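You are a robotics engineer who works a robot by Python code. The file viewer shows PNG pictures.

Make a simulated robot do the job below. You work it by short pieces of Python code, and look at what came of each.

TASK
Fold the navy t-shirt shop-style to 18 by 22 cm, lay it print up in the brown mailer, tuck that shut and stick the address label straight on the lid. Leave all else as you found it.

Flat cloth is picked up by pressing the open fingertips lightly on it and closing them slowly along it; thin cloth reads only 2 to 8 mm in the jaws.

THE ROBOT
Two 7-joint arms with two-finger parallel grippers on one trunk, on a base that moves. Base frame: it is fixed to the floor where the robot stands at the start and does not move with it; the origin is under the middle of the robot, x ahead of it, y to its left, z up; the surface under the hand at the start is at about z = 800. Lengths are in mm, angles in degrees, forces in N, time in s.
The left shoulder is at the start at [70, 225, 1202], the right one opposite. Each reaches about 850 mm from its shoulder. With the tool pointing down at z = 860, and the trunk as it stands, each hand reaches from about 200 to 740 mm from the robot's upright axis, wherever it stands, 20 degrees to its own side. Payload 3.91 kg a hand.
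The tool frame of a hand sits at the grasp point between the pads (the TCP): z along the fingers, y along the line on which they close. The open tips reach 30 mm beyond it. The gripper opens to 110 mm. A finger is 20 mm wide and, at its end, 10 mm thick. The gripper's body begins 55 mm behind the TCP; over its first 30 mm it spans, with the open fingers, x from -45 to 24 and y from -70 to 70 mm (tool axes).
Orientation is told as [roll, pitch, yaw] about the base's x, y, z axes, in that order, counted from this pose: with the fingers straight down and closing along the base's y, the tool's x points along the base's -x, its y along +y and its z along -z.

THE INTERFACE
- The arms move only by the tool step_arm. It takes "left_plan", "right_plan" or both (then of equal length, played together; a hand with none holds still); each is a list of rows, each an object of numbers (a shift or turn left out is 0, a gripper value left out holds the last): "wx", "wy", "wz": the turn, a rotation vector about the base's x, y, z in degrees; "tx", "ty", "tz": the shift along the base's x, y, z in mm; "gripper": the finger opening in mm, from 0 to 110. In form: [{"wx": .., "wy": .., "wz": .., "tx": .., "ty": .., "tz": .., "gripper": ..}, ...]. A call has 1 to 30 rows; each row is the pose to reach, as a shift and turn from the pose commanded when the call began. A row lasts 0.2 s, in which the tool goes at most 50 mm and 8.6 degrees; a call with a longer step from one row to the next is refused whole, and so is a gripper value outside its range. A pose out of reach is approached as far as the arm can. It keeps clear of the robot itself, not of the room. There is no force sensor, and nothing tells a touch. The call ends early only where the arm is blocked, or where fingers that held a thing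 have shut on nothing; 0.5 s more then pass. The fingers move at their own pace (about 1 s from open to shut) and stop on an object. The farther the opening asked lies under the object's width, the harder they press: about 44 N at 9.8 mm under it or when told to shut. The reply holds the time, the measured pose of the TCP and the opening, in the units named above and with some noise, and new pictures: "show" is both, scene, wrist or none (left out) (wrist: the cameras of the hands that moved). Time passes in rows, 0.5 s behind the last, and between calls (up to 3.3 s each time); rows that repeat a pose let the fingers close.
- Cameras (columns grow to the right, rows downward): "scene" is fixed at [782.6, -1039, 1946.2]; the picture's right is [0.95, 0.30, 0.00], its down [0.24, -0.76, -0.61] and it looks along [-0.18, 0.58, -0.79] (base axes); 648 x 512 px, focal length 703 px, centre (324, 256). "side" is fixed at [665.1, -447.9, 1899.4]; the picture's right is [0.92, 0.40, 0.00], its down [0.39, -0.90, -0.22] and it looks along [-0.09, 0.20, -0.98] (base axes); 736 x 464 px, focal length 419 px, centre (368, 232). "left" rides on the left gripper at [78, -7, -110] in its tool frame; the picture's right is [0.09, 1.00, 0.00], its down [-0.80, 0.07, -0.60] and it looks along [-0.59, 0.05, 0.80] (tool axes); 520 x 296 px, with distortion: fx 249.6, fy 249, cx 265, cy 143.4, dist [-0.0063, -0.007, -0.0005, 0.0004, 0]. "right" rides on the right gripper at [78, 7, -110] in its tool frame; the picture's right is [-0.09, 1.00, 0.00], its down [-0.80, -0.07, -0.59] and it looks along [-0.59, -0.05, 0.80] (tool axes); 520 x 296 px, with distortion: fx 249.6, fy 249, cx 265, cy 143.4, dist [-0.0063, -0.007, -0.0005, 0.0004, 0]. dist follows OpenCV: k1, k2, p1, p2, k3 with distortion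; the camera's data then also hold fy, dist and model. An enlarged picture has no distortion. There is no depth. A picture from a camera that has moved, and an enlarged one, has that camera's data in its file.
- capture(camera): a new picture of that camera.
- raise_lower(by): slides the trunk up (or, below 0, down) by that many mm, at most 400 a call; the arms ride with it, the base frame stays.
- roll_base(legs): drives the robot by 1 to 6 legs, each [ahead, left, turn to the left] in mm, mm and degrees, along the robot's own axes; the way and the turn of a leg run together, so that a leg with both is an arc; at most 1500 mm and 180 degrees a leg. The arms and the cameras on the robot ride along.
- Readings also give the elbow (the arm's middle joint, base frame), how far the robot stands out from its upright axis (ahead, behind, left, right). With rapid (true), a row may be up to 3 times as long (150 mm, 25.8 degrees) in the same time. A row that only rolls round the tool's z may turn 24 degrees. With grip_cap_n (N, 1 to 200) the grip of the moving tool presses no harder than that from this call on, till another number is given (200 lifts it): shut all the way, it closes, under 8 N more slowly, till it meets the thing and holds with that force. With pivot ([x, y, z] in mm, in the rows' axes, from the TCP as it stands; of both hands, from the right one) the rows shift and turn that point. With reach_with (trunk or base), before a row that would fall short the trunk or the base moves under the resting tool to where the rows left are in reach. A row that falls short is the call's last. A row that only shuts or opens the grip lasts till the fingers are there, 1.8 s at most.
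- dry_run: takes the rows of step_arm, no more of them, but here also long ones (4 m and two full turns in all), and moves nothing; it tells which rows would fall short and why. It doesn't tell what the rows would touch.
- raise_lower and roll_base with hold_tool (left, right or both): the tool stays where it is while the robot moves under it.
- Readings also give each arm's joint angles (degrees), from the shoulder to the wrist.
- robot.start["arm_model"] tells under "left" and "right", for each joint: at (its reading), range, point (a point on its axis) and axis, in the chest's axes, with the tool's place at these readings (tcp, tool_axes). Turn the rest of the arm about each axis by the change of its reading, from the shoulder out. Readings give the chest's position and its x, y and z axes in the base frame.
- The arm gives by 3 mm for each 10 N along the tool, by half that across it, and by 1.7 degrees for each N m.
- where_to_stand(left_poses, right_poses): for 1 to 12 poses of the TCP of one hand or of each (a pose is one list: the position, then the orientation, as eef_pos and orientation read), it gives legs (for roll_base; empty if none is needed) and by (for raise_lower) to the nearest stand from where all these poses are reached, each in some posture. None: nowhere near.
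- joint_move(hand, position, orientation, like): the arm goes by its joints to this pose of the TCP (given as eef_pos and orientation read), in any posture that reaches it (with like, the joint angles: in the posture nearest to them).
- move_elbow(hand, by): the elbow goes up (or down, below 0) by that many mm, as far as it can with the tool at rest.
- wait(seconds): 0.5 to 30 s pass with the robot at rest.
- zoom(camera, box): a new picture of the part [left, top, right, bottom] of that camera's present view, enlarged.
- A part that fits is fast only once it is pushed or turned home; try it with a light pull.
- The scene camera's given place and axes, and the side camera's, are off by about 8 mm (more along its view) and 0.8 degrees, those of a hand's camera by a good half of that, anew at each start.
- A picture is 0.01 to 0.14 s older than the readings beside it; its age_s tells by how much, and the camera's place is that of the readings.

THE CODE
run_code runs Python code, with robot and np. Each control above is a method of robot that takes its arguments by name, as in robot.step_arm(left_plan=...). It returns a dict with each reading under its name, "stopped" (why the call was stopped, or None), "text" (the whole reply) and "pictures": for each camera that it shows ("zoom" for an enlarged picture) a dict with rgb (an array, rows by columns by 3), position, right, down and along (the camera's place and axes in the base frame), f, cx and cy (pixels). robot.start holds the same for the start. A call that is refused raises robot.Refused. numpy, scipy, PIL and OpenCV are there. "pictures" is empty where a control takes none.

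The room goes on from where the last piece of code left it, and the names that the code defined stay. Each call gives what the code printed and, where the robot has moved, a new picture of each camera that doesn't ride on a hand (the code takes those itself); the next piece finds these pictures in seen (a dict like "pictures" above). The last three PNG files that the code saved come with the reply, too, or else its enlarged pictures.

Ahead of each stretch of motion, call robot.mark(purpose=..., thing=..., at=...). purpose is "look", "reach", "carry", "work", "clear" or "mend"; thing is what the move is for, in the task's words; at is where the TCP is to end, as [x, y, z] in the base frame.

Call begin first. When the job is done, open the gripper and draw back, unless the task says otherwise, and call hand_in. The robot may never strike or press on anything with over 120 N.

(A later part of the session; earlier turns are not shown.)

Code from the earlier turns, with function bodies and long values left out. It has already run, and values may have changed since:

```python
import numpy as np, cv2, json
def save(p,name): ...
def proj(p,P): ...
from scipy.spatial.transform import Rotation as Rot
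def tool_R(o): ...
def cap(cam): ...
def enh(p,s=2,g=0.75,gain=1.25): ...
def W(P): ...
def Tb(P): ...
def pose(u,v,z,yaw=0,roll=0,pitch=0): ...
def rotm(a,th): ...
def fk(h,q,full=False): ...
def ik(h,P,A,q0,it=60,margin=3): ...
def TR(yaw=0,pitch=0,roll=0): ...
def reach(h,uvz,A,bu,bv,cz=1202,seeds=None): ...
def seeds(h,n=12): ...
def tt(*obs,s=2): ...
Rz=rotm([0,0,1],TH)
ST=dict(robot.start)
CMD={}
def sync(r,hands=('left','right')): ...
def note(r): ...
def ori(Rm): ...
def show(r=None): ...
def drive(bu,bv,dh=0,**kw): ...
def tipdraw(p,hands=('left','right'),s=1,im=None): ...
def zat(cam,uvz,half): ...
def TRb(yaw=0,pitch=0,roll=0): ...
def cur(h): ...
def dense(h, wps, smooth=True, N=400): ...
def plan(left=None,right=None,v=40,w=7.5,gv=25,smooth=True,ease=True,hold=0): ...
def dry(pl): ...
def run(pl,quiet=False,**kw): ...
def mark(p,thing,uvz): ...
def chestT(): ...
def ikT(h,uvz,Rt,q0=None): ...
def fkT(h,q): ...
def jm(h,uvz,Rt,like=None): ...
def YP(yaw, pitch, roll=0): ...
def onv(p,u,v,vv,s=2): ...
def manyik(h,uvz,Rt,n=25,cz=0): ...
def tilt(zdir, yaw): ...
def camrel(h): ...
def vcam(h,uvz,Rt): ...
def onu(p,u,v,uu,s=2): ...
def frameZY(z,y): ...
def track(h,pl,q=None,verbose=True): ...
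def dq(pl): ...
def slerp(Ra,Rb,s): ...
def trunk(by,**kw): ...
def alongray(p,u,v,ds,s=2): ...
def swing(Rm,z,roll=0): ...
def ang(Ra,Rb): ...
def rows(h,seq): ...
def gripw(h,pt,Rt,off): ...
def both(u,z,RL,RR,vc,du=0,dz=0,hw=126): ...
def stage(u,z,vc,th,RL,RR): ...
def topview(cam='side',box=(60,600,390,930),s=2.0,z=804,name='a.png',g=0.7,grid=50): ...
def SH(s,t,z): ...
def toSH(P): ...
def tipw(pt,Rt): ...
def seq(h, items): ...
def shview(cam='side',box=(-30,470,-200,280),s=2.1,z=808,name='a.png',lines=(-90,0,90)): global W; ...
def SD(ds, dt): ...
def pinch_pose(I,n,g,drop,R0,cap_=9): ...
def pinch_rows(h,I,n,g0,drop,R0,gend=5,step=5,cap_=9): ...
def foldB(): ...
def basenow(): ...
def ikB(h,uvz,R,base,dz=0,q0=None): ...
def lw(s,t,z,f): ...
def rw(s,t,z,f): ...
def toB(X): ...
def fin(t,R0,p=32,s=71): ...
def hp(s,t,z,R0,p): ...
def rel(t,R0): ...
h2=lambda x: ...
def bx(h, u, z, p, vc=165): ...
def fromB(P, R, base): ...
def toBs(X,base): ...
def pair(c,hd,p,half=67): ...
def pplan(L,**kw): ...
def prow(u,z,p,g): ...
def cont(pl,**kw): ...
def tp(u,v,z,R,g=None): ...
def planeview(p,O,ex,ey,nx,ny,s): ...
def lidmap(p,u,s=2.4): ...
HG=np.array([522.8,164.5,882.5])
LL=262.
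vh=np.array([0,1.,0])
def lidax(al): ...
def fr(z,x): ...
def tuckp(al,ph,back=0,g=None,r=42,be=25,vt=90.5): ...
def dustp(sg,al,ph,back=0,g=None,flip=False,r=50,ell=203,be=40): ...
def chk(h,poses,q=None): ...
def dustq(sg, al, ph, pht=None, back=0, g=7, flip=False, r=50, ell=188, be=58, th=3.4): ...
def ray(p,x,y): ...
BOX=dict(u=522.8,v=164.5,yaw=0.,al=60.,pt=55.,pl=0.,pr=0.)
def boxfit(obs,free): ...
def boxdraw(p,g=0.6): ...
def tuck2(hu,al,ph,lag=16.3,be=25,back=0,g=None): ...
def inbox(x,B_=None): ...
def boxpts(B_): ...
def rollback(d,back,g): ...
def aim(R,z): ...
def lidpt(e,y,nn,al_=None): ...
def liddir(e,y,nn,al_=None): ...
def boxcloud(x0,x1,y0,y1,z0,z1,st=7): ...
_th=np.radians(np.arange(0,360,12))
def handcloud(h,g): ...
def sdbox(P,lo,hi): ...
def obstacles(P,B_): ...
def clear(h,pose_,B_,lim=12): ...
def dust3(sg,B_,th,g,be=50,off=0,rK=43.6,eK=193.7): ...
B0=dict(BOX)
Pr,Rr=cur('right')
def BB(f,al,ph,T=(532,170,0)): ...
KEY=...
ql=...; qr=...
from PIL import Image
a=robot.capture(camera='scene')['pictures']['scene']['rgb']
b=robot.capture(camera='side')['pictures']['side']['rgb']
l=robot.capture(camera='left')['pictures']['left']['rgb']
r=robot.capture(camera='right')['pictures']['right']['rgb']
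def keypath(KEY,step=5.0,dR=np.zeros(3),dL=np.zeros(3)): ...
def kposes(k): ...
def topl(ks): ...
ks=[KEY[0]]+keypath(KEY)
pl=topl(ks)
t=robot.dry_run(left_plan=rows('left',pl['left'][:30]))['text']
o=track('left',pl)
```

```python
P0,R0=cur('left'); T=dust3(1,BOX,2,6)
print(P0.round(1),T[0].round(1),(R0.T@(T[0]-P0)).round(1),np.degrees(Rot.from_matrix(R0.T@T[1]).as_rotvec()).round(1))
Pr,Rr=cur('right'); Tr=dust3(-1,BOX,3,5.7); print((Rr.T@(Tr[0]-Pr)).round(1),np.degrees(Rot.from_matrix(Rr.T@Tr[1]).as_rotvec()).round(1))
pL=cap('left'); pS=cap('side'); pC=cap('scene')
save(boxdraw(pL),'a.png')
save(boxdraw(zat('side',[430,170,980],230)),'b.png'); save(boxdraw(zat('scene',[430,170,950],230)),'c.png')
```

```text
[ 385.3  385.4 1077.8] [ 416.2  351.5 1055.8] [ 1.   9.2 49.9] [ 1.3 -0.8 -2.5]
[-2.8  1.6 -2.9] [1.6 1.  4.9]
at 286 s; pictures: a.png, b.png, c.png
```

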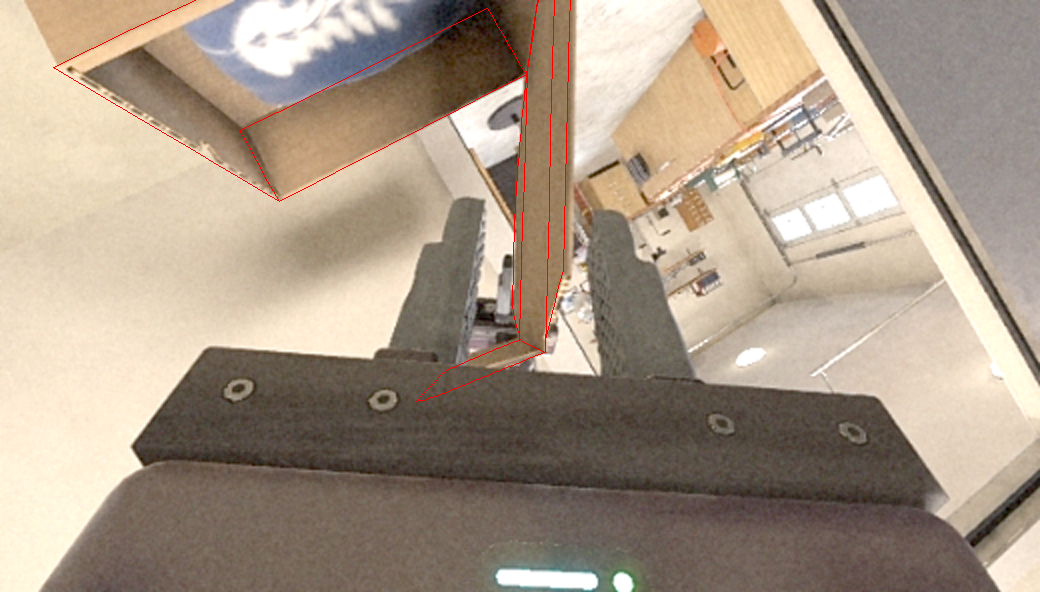

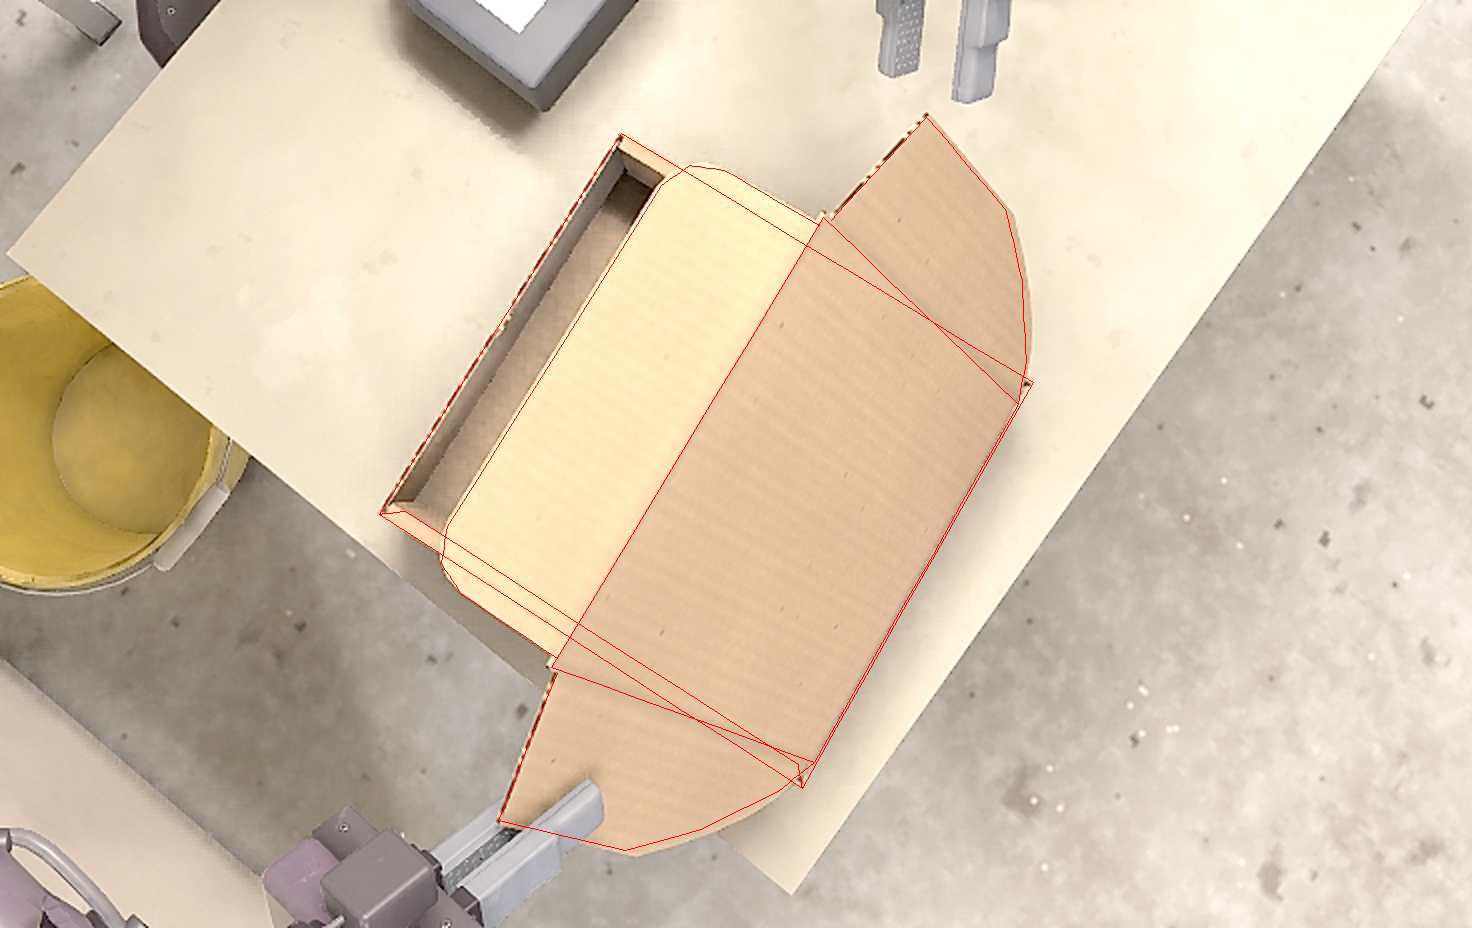

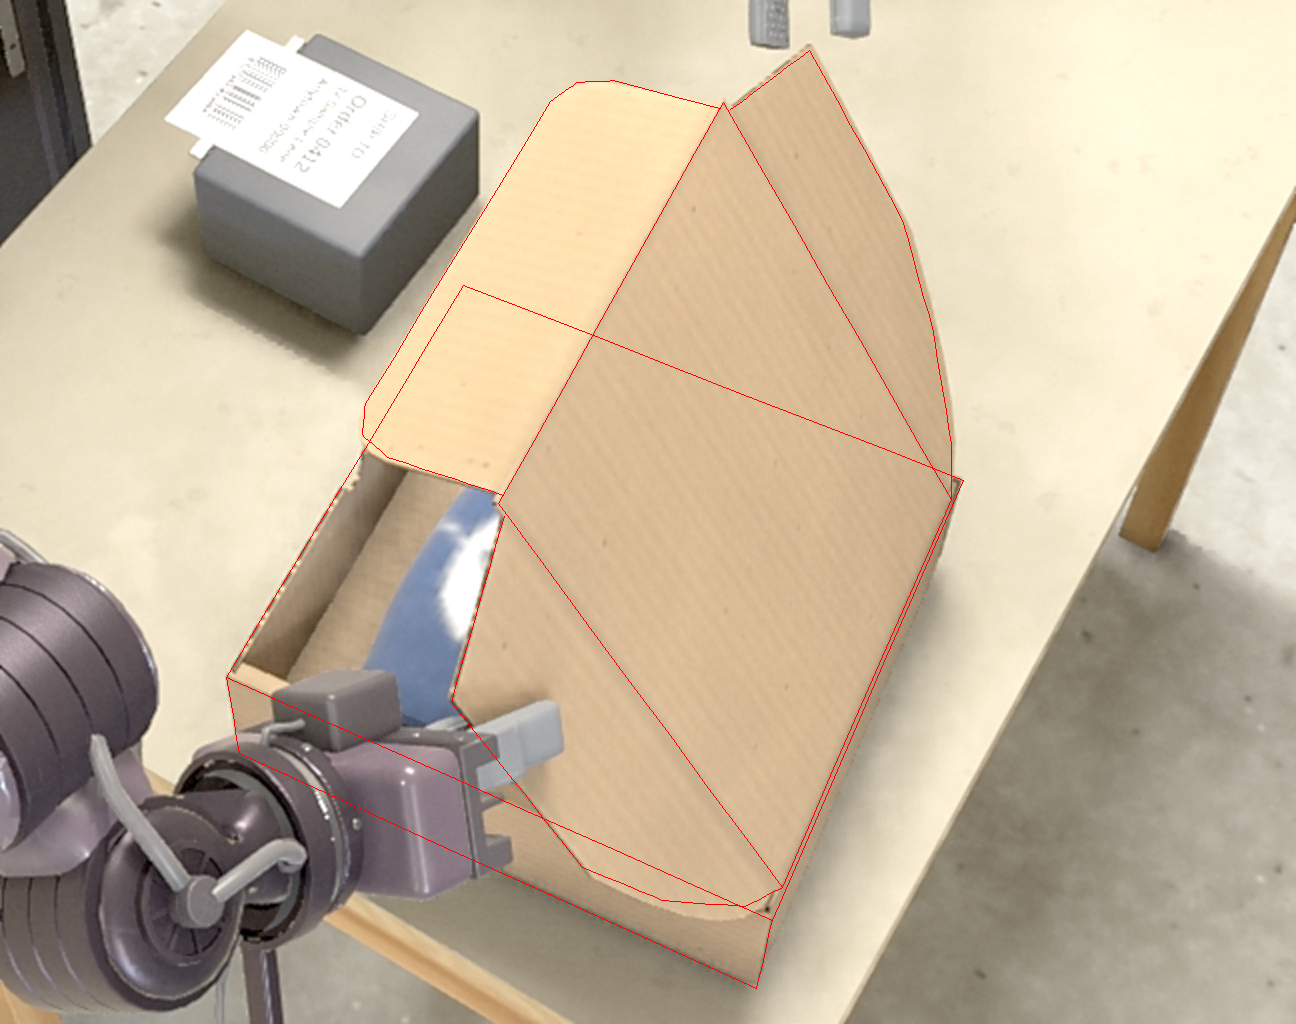

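```python
def flapview(p,sg,B=None,s=4,e0=-20,e1=280,r0=-20,r1=100,g=0.7):
    B=B or BOX; ph=np.radians(B['pl' if sg>0 else 'pr'])
    E,Rr_=np.meshgrid(np.arange(e0,e1,1/s),np.arange(r0,r1,1/s))
    l,n=lidax(B['al']); rh=np.cos(ph)*sg*vh+np.sin(ph)*n
    X=sg*109.5*vh+E[...,None]*l+Rr_[...,None]*rh
    P=np.array([B['u'],B['v'],882.5])+X@rotm([0,0,1],B['yaw']).T
    px=proj(p,W(P.reshape(-1,3))).reshape(E.shape+(2,)).astype(np.float32)
    im=cv2.remap(p['rgb'],px[...,0],px[...,1],cv2.INTER_CUBIC); im=(255*(im/255.)**g).astype(np.uint8)
    for e in range(0,270,20): cv2.line(im,(int((e-e0)*s),0),(int((e-e0)*s),im.shape[0]),(255,0,0) if e%100==0 else (0,120,255),1)
    for r_ in range(0,81,20): cv2.line(im,(0,int((r_-r0)*s)),(im.shape[1],int((r_-r0)*s)),(255,0,0) if r_==0 else (0,120,255),1)
    return im
z1=zat('scene',lidpt(100,-140,0),150); z2=zat('side',lidpt(100,-140,0),150); z3=zat('side',lidpt(100,140,0),150)
save(np.vstack([flapview(z1,-1),flapview(z2,-1),flapview(z3,1)]),'a.png')
```

```text
at 286 s; pictures: a.png
```

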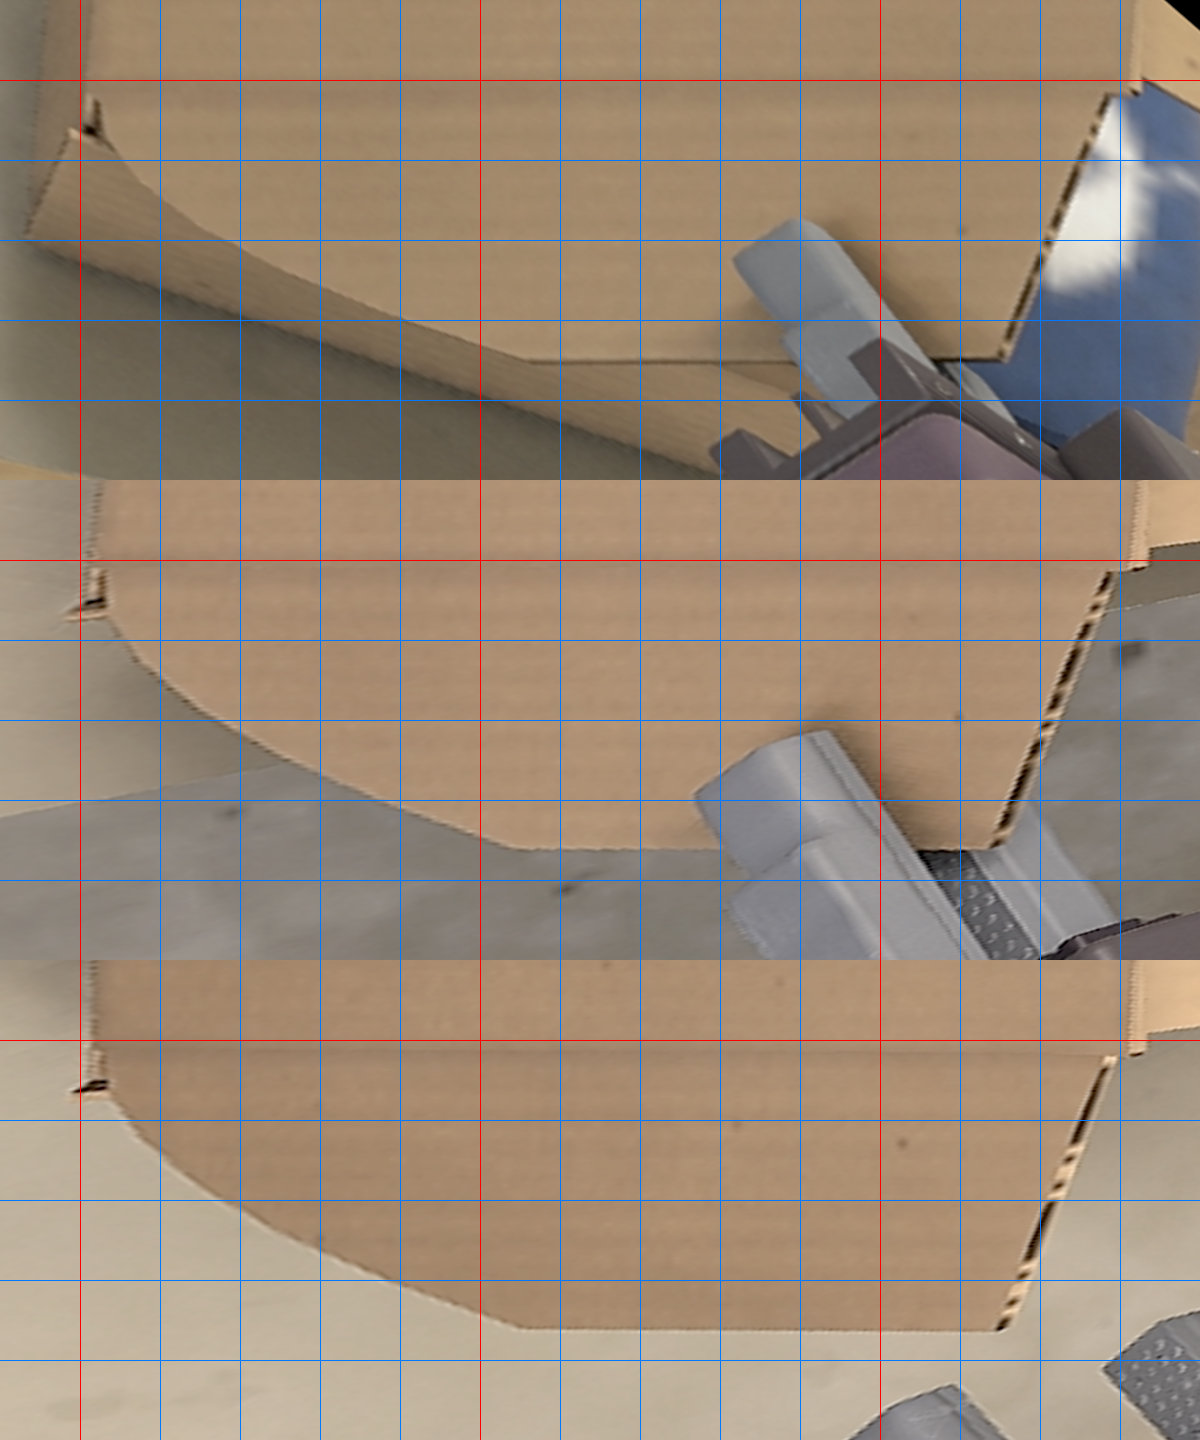

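```python
P0,R0=cur('left'); T=dust3(1,BOX,2,6); Tw=dust3(1,BOX,2,6)
mid=T[0]-28*T[1][:,2]
mark('reach','left dust flap of the mailer',T[0])
pl=plan(left=[(mid,T[1],28),(T[0],T[1],16)],v=16,gv=10)
pl['left']+=[(W(T[0]),Rz@T[1],6.0)]
print(dq(pl)); run(pl)
pL=cap('left'); pR=cap('right')
save(np.vstack([boxdraw(pL),boxdraw(pR)]),'a.png')
save(boxdraw(zat('side',[430,170,980],230)),'b.png')
```

```text
6: every row is in reach
left uvz [ 416.4  352.1 1055.2] rpy [  44.3  -41.6 -114.9] grip 6.9 q [ 102.   68. -101.  124.  -31.   -6.   61.]
right uvz [ 455.9  -10.1 1052.4] rpy [-46.6 -39.4 131.5] grip 5.8 q [ 104.   40. -117.   52.  -41.   72.    7.]
t 288.5 stopped None base [-129.2  375.5] -14.1 chest z 1182.3
at 289 s; pictures: scene, side, a.png, b.png
```

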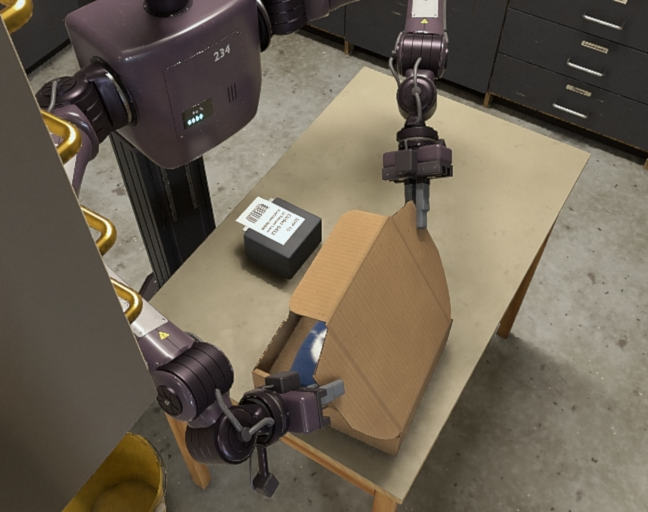

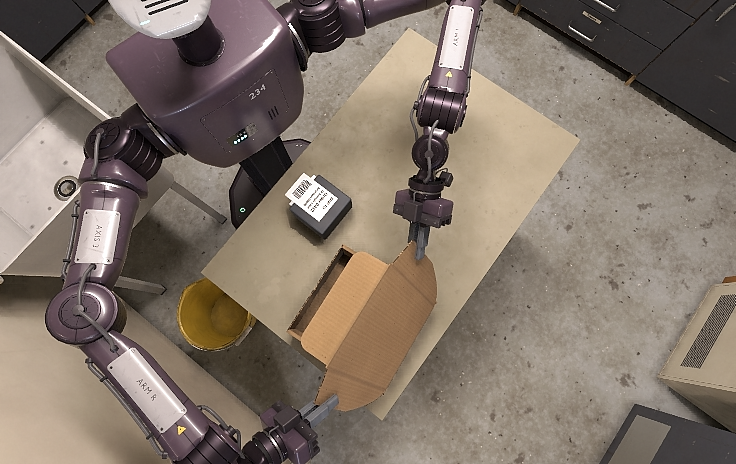

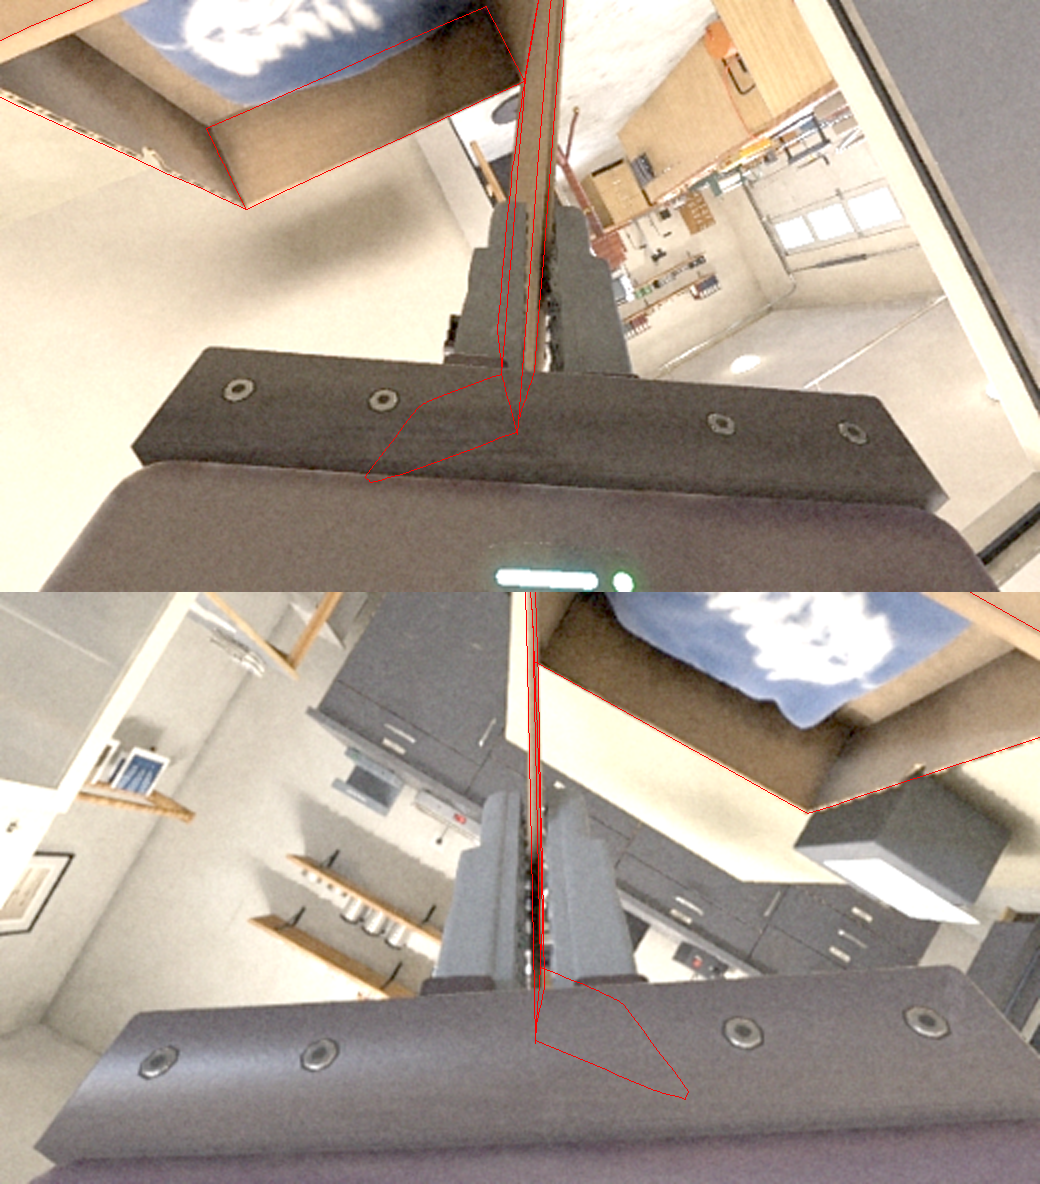

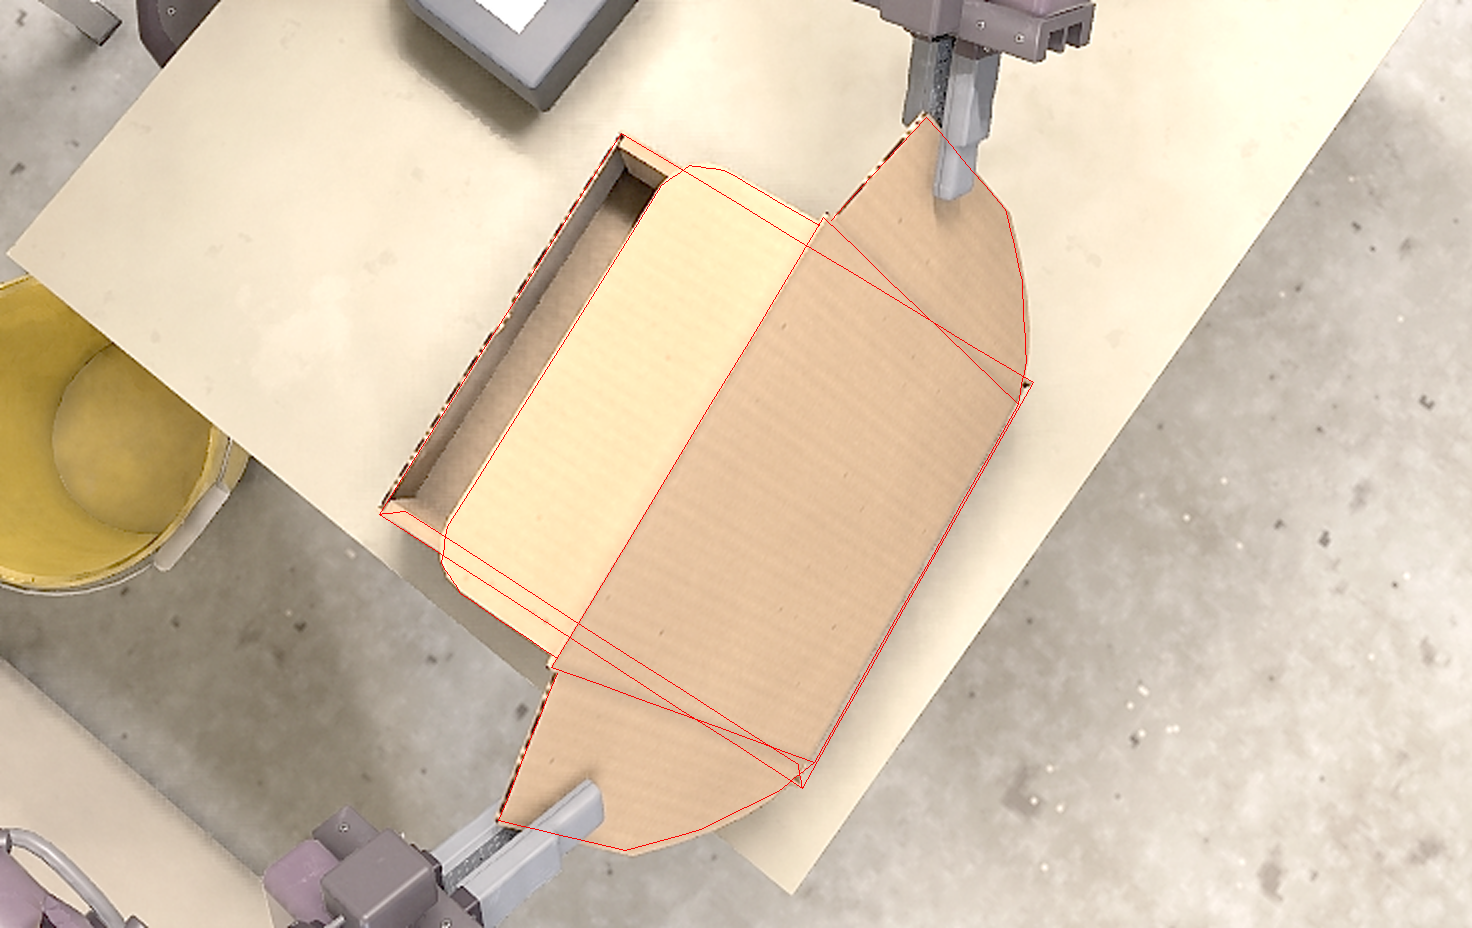

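```python
def kposes(k):
    a=dust3(1,k[0],k[1],k[2],k[3]); b=dust3(-1,k[0],k[4],k[5],k[6])
    return a,(b[0]+b[1]@np.array([2.8,0,2.9]),b[1],b[2])
K1=[(BB(0,58.5,2),2,6,50,3,5.7,50),(BB(0.05,59.5,20),27,6,50,25,5.7,50),(BB(0.7,60,45),52,6,50,50,5.7,50)]
ks=keypath(K1,5.5); pl=topl(ks)
# blend the right hand's small twist out over the first rows
Pr,Rr=cur('right'); b0=kposes(K1[0])[1]; dP=b0[1].T@(Pr-b0[0]); dr=Rot.from_matrix(b0[1].T@Rr).as_rotvec()
for i in range(3):
    f=(3-i)/4; P,R,g=pl['right'][i]; pl['right'][i]=(P+R@dP*f,R@Rot.from_rotvec(dr*f).as_matrix(),g)
print(dq(pl)); print(clear('left',kposes(ks[-1])[0],ks[-1][0]),'|',clear('right',kposes(ks[-1])[1],ks[-1][0]))
mark('work','dust flaps of the mailer',kposes(ks[-1])[0][0])
run(pl); BOX.update(ks[-1][0])
pL=cap('left'); pR=cap('right'); zS=zat('side',[430,170,980],230); zC=zat('scene',[430,170,950],230)
save(np.vstack([boxdraw(pL),boxdraw(pR)]),'a.png'); save(boxdraw(zS),'b.png'); save(boxdraw(zC),'c.png')
```

```text
10: every row is in reach
fing-pl:-1 | fing-pr:-0
!! right off by [-0.5 -3.   1.9] 0.3
left uvz [ 382.5  329.3 1035.1] rpy [ 50.2 -66.6 -80. ] grip 7.6 q [  89.   55. -115.  136.   24.  -65.   58.]
right uvz [ 394.5    6.4 1032.7] rpy [-50.6 -65.5  85.4] grip 6.9 q [ 69.  78. -80. 107.  -9.  16.  58.]
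t 291.1 stopped None base [-129.2  375.6] -14.1 chest z 1181.9
at 291 s; pictures: scene, side, a.png, b.png, c.png
```

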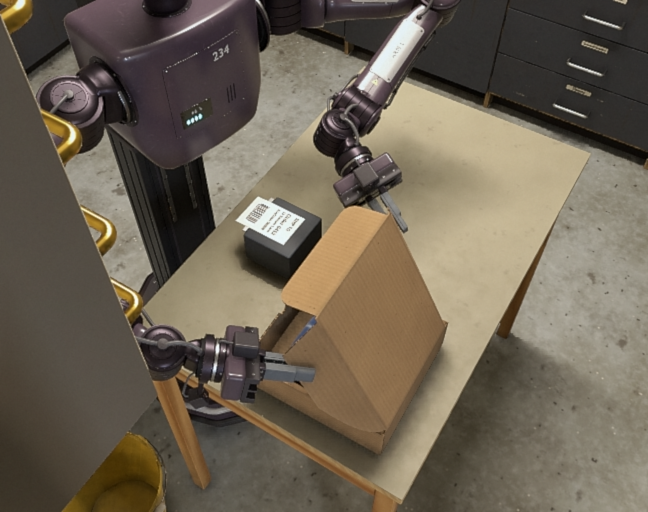

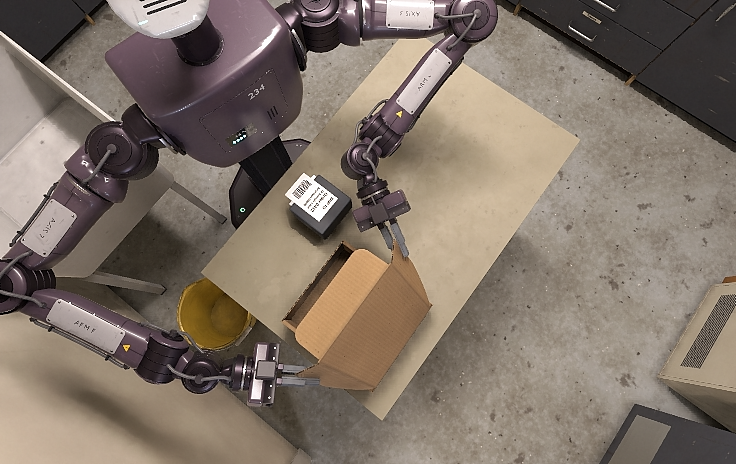

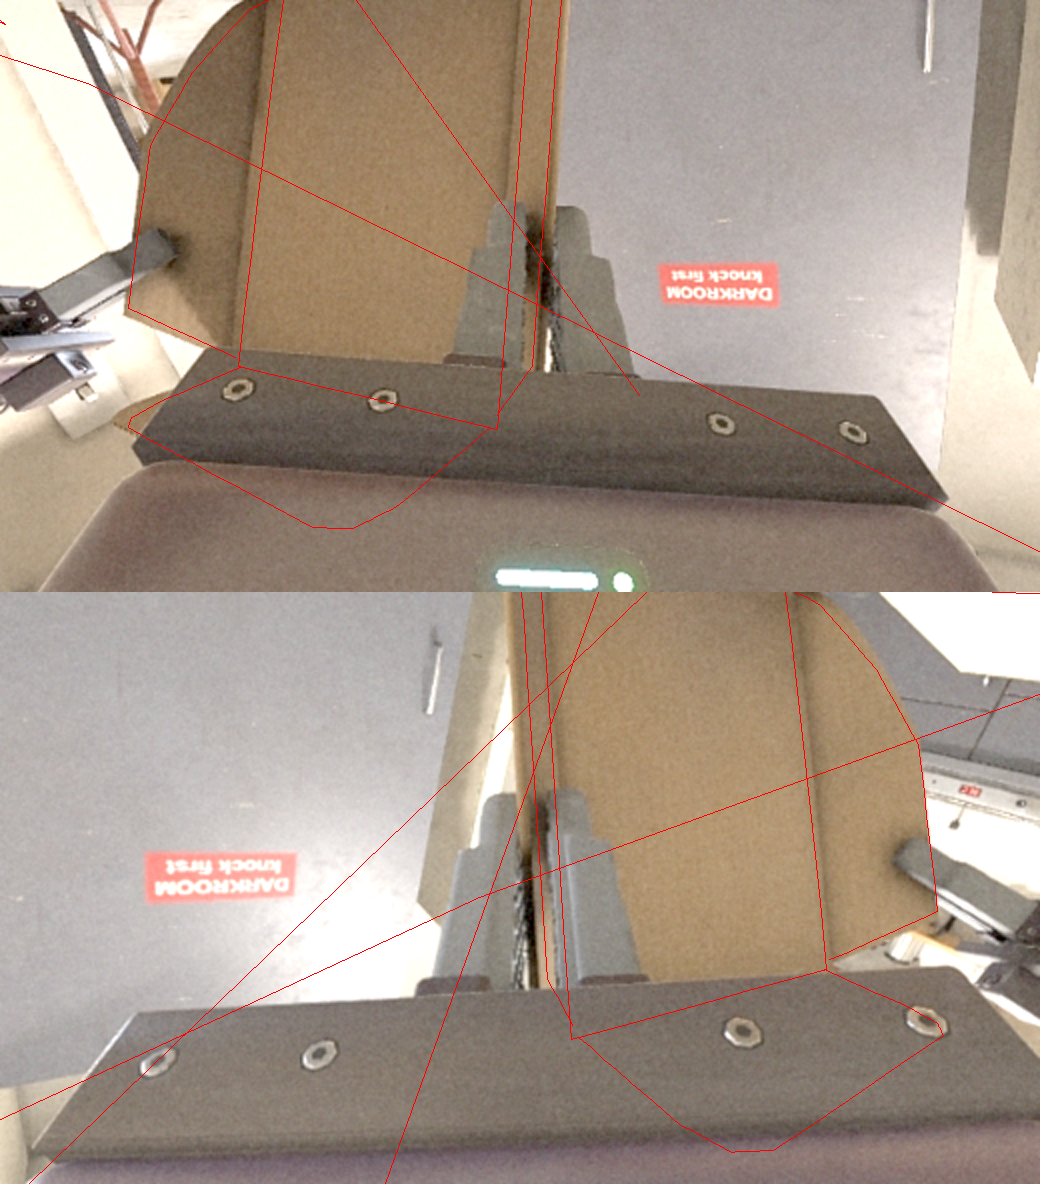

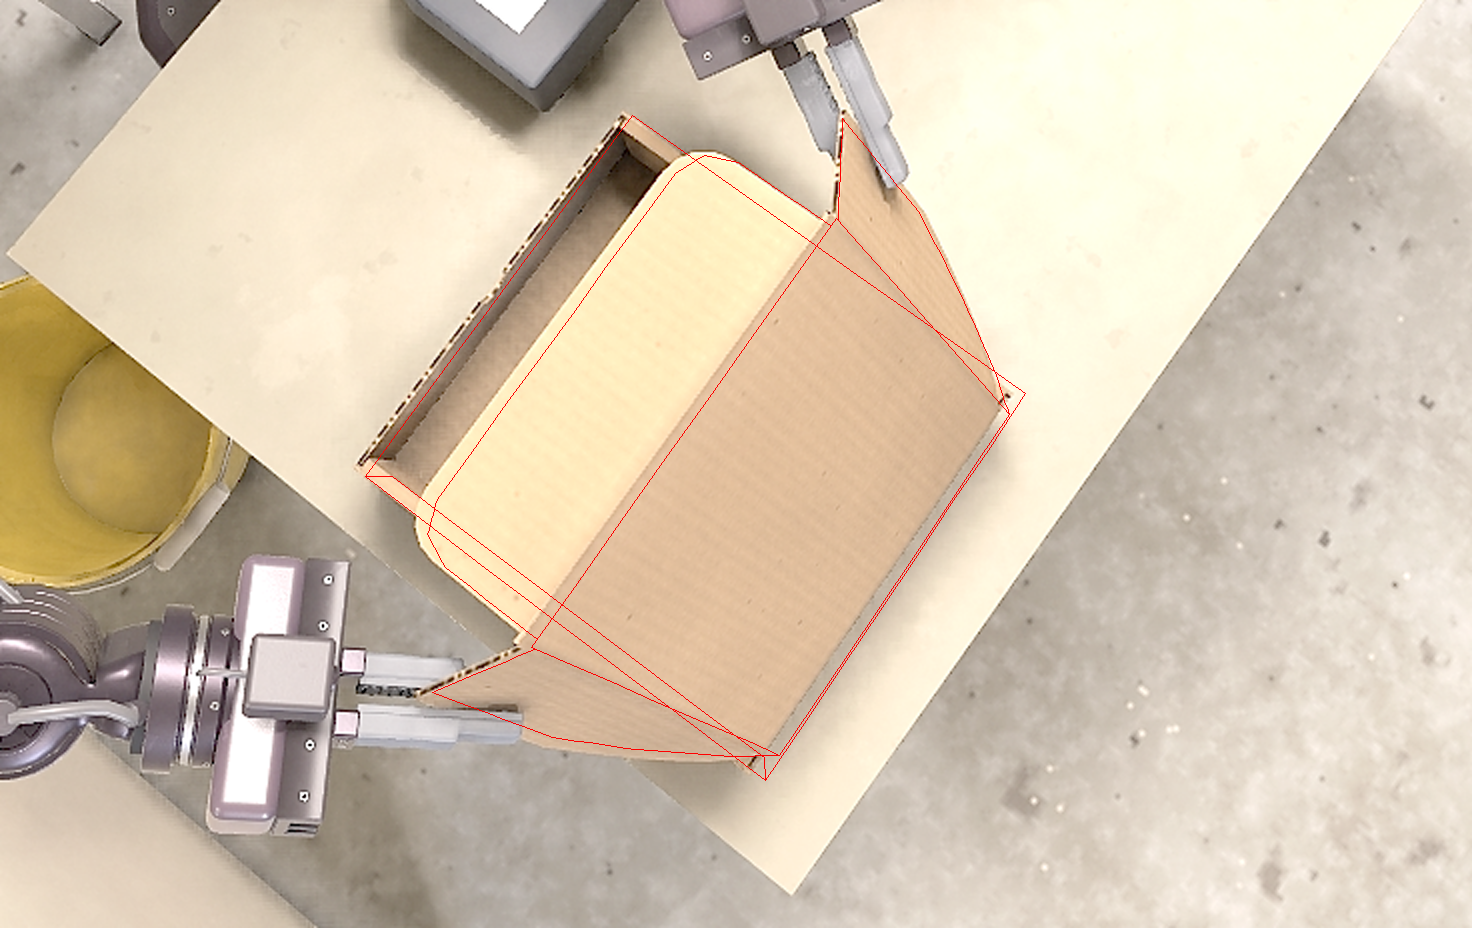

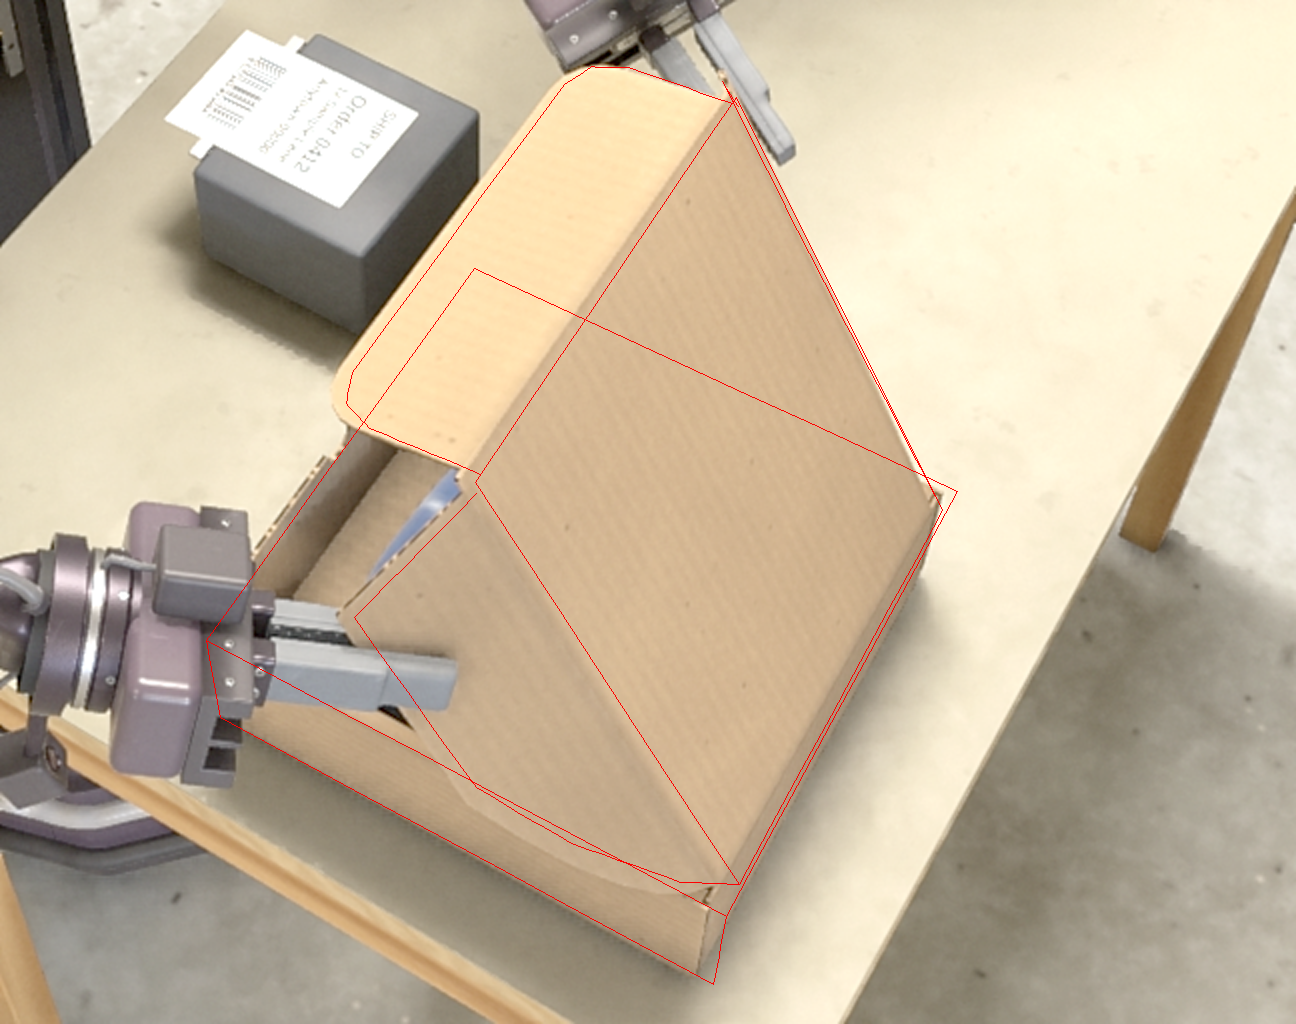

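```python
zS=zat('side',[430,170,980],230); zC=zat('scene',[430,170,950],230)
save(enh(zS,2,0.8),'a.png'); save(enh(zC,2,0.8),'b.png')
r=robot.capture(camera='right'); print([k for k in r.keys()]); print(r['text'][:900])
print(Tb(CMD['right'][0]),Tb(CMD['left'][0]))
```

```text
['stopped', 'text', 'taken', 'pictures']
taken
[ 395.06    9.35 1030.84] [ 382.9   328.37 1034.15]
at 291 s; pictures: a.png, b.png
```

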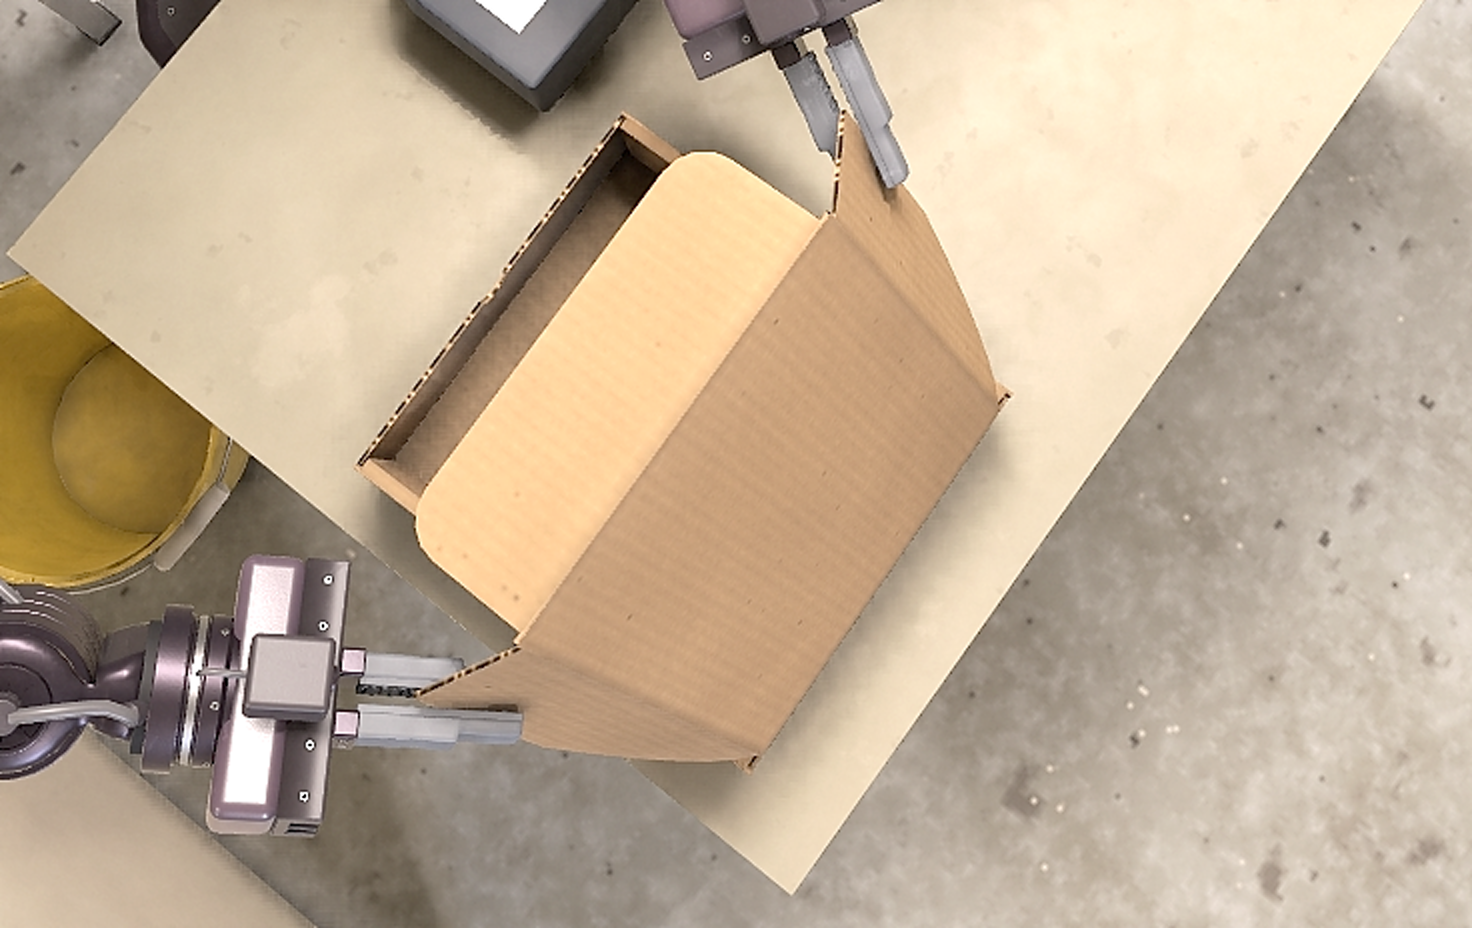

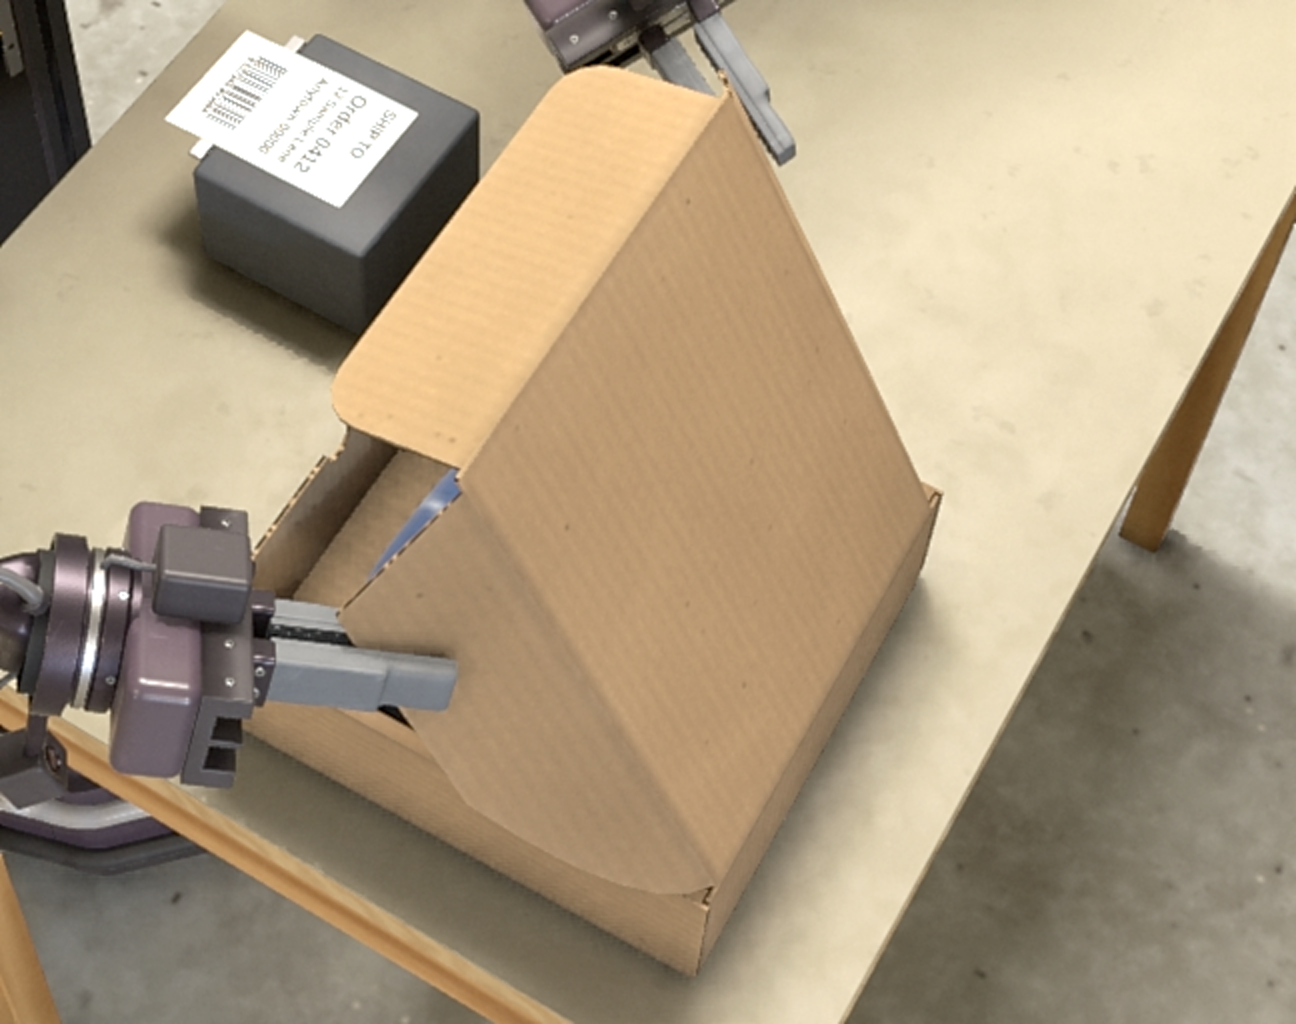

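```python
obs=[(zS,dict(fL=(622,114),fR=(356,467),bL=(1013,394),bR=(751,772),lidL=(829,215),lidR=(520,642),dL=(843,110),dR=(417,696))),
     (zC,dict(bL=(943,492),bR=(708,904),bbR=(697,975),lidL=(722,94),lidR=(461,478),dR=(339,615),dL=(723,75)))]
boxfit(obs,['u','v','yaw','al','pl','pr','pit','rol'])
def inflap(P,sg,B=None):
    B=B or BOX; X=(np.array(P)-[B['u'],B['v'],882.5])@rotm([0,0,1],B['yaw']); l,n=lidax(B['al']); p=np.radians(B['pl' if sg>0 else 'pr'])
    y=sg*X[...,1]-109.5; nn=X@n
    return np.stack([X@l,y*np.cos(p)+nn*np.sin(p),y*np.sin(p)-nn*np.cos(p)],-1)
def meas(h):
    return Tb(np.array(ST[h+'_eef_pos'])),Rz.T@tool_R(ST[h+'_orientation'])
for h,sg in(('left',1),('right',-1)):
    P,R=meas(h); print(h,inflap(np.array([P+30*R[:,2]-10*R[:,0],P+30*R[:,2]+10*R[:,0],P]),sg).round(1).tolist())
print(Tb(np.array(pR['position'])),Tb(ST['right_eef_pos']+tool_R(ST['right_orientation'])@[78,7,-110]))
save(boxdraw(zS),'b.png'); save(boxdraw(zC),'c.png')
```

```text
{'u': 528.5, 'v': 171.2, 'yaw': 1.4, 'al': 60.5, 'pt': 66.4, 'pl': 41.2, 'pr': 41.5, 'pit': -0.0, 'rol': -0.0} rms 1.23 max 3.3
left [[191.4, 42.3, 3.5], [176.0, 54.9, 1.1], [202.8, 71.2, -2.3]]
right [[187.2, 40.4, 4.3], [171.8, 53.0, 2.5], [198.6, 69.6, -0.0]]
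[307.41 -71.5  990.54] [298.13 -77.19 988.43]
at 291 s; pictures: b.png, c.png
```

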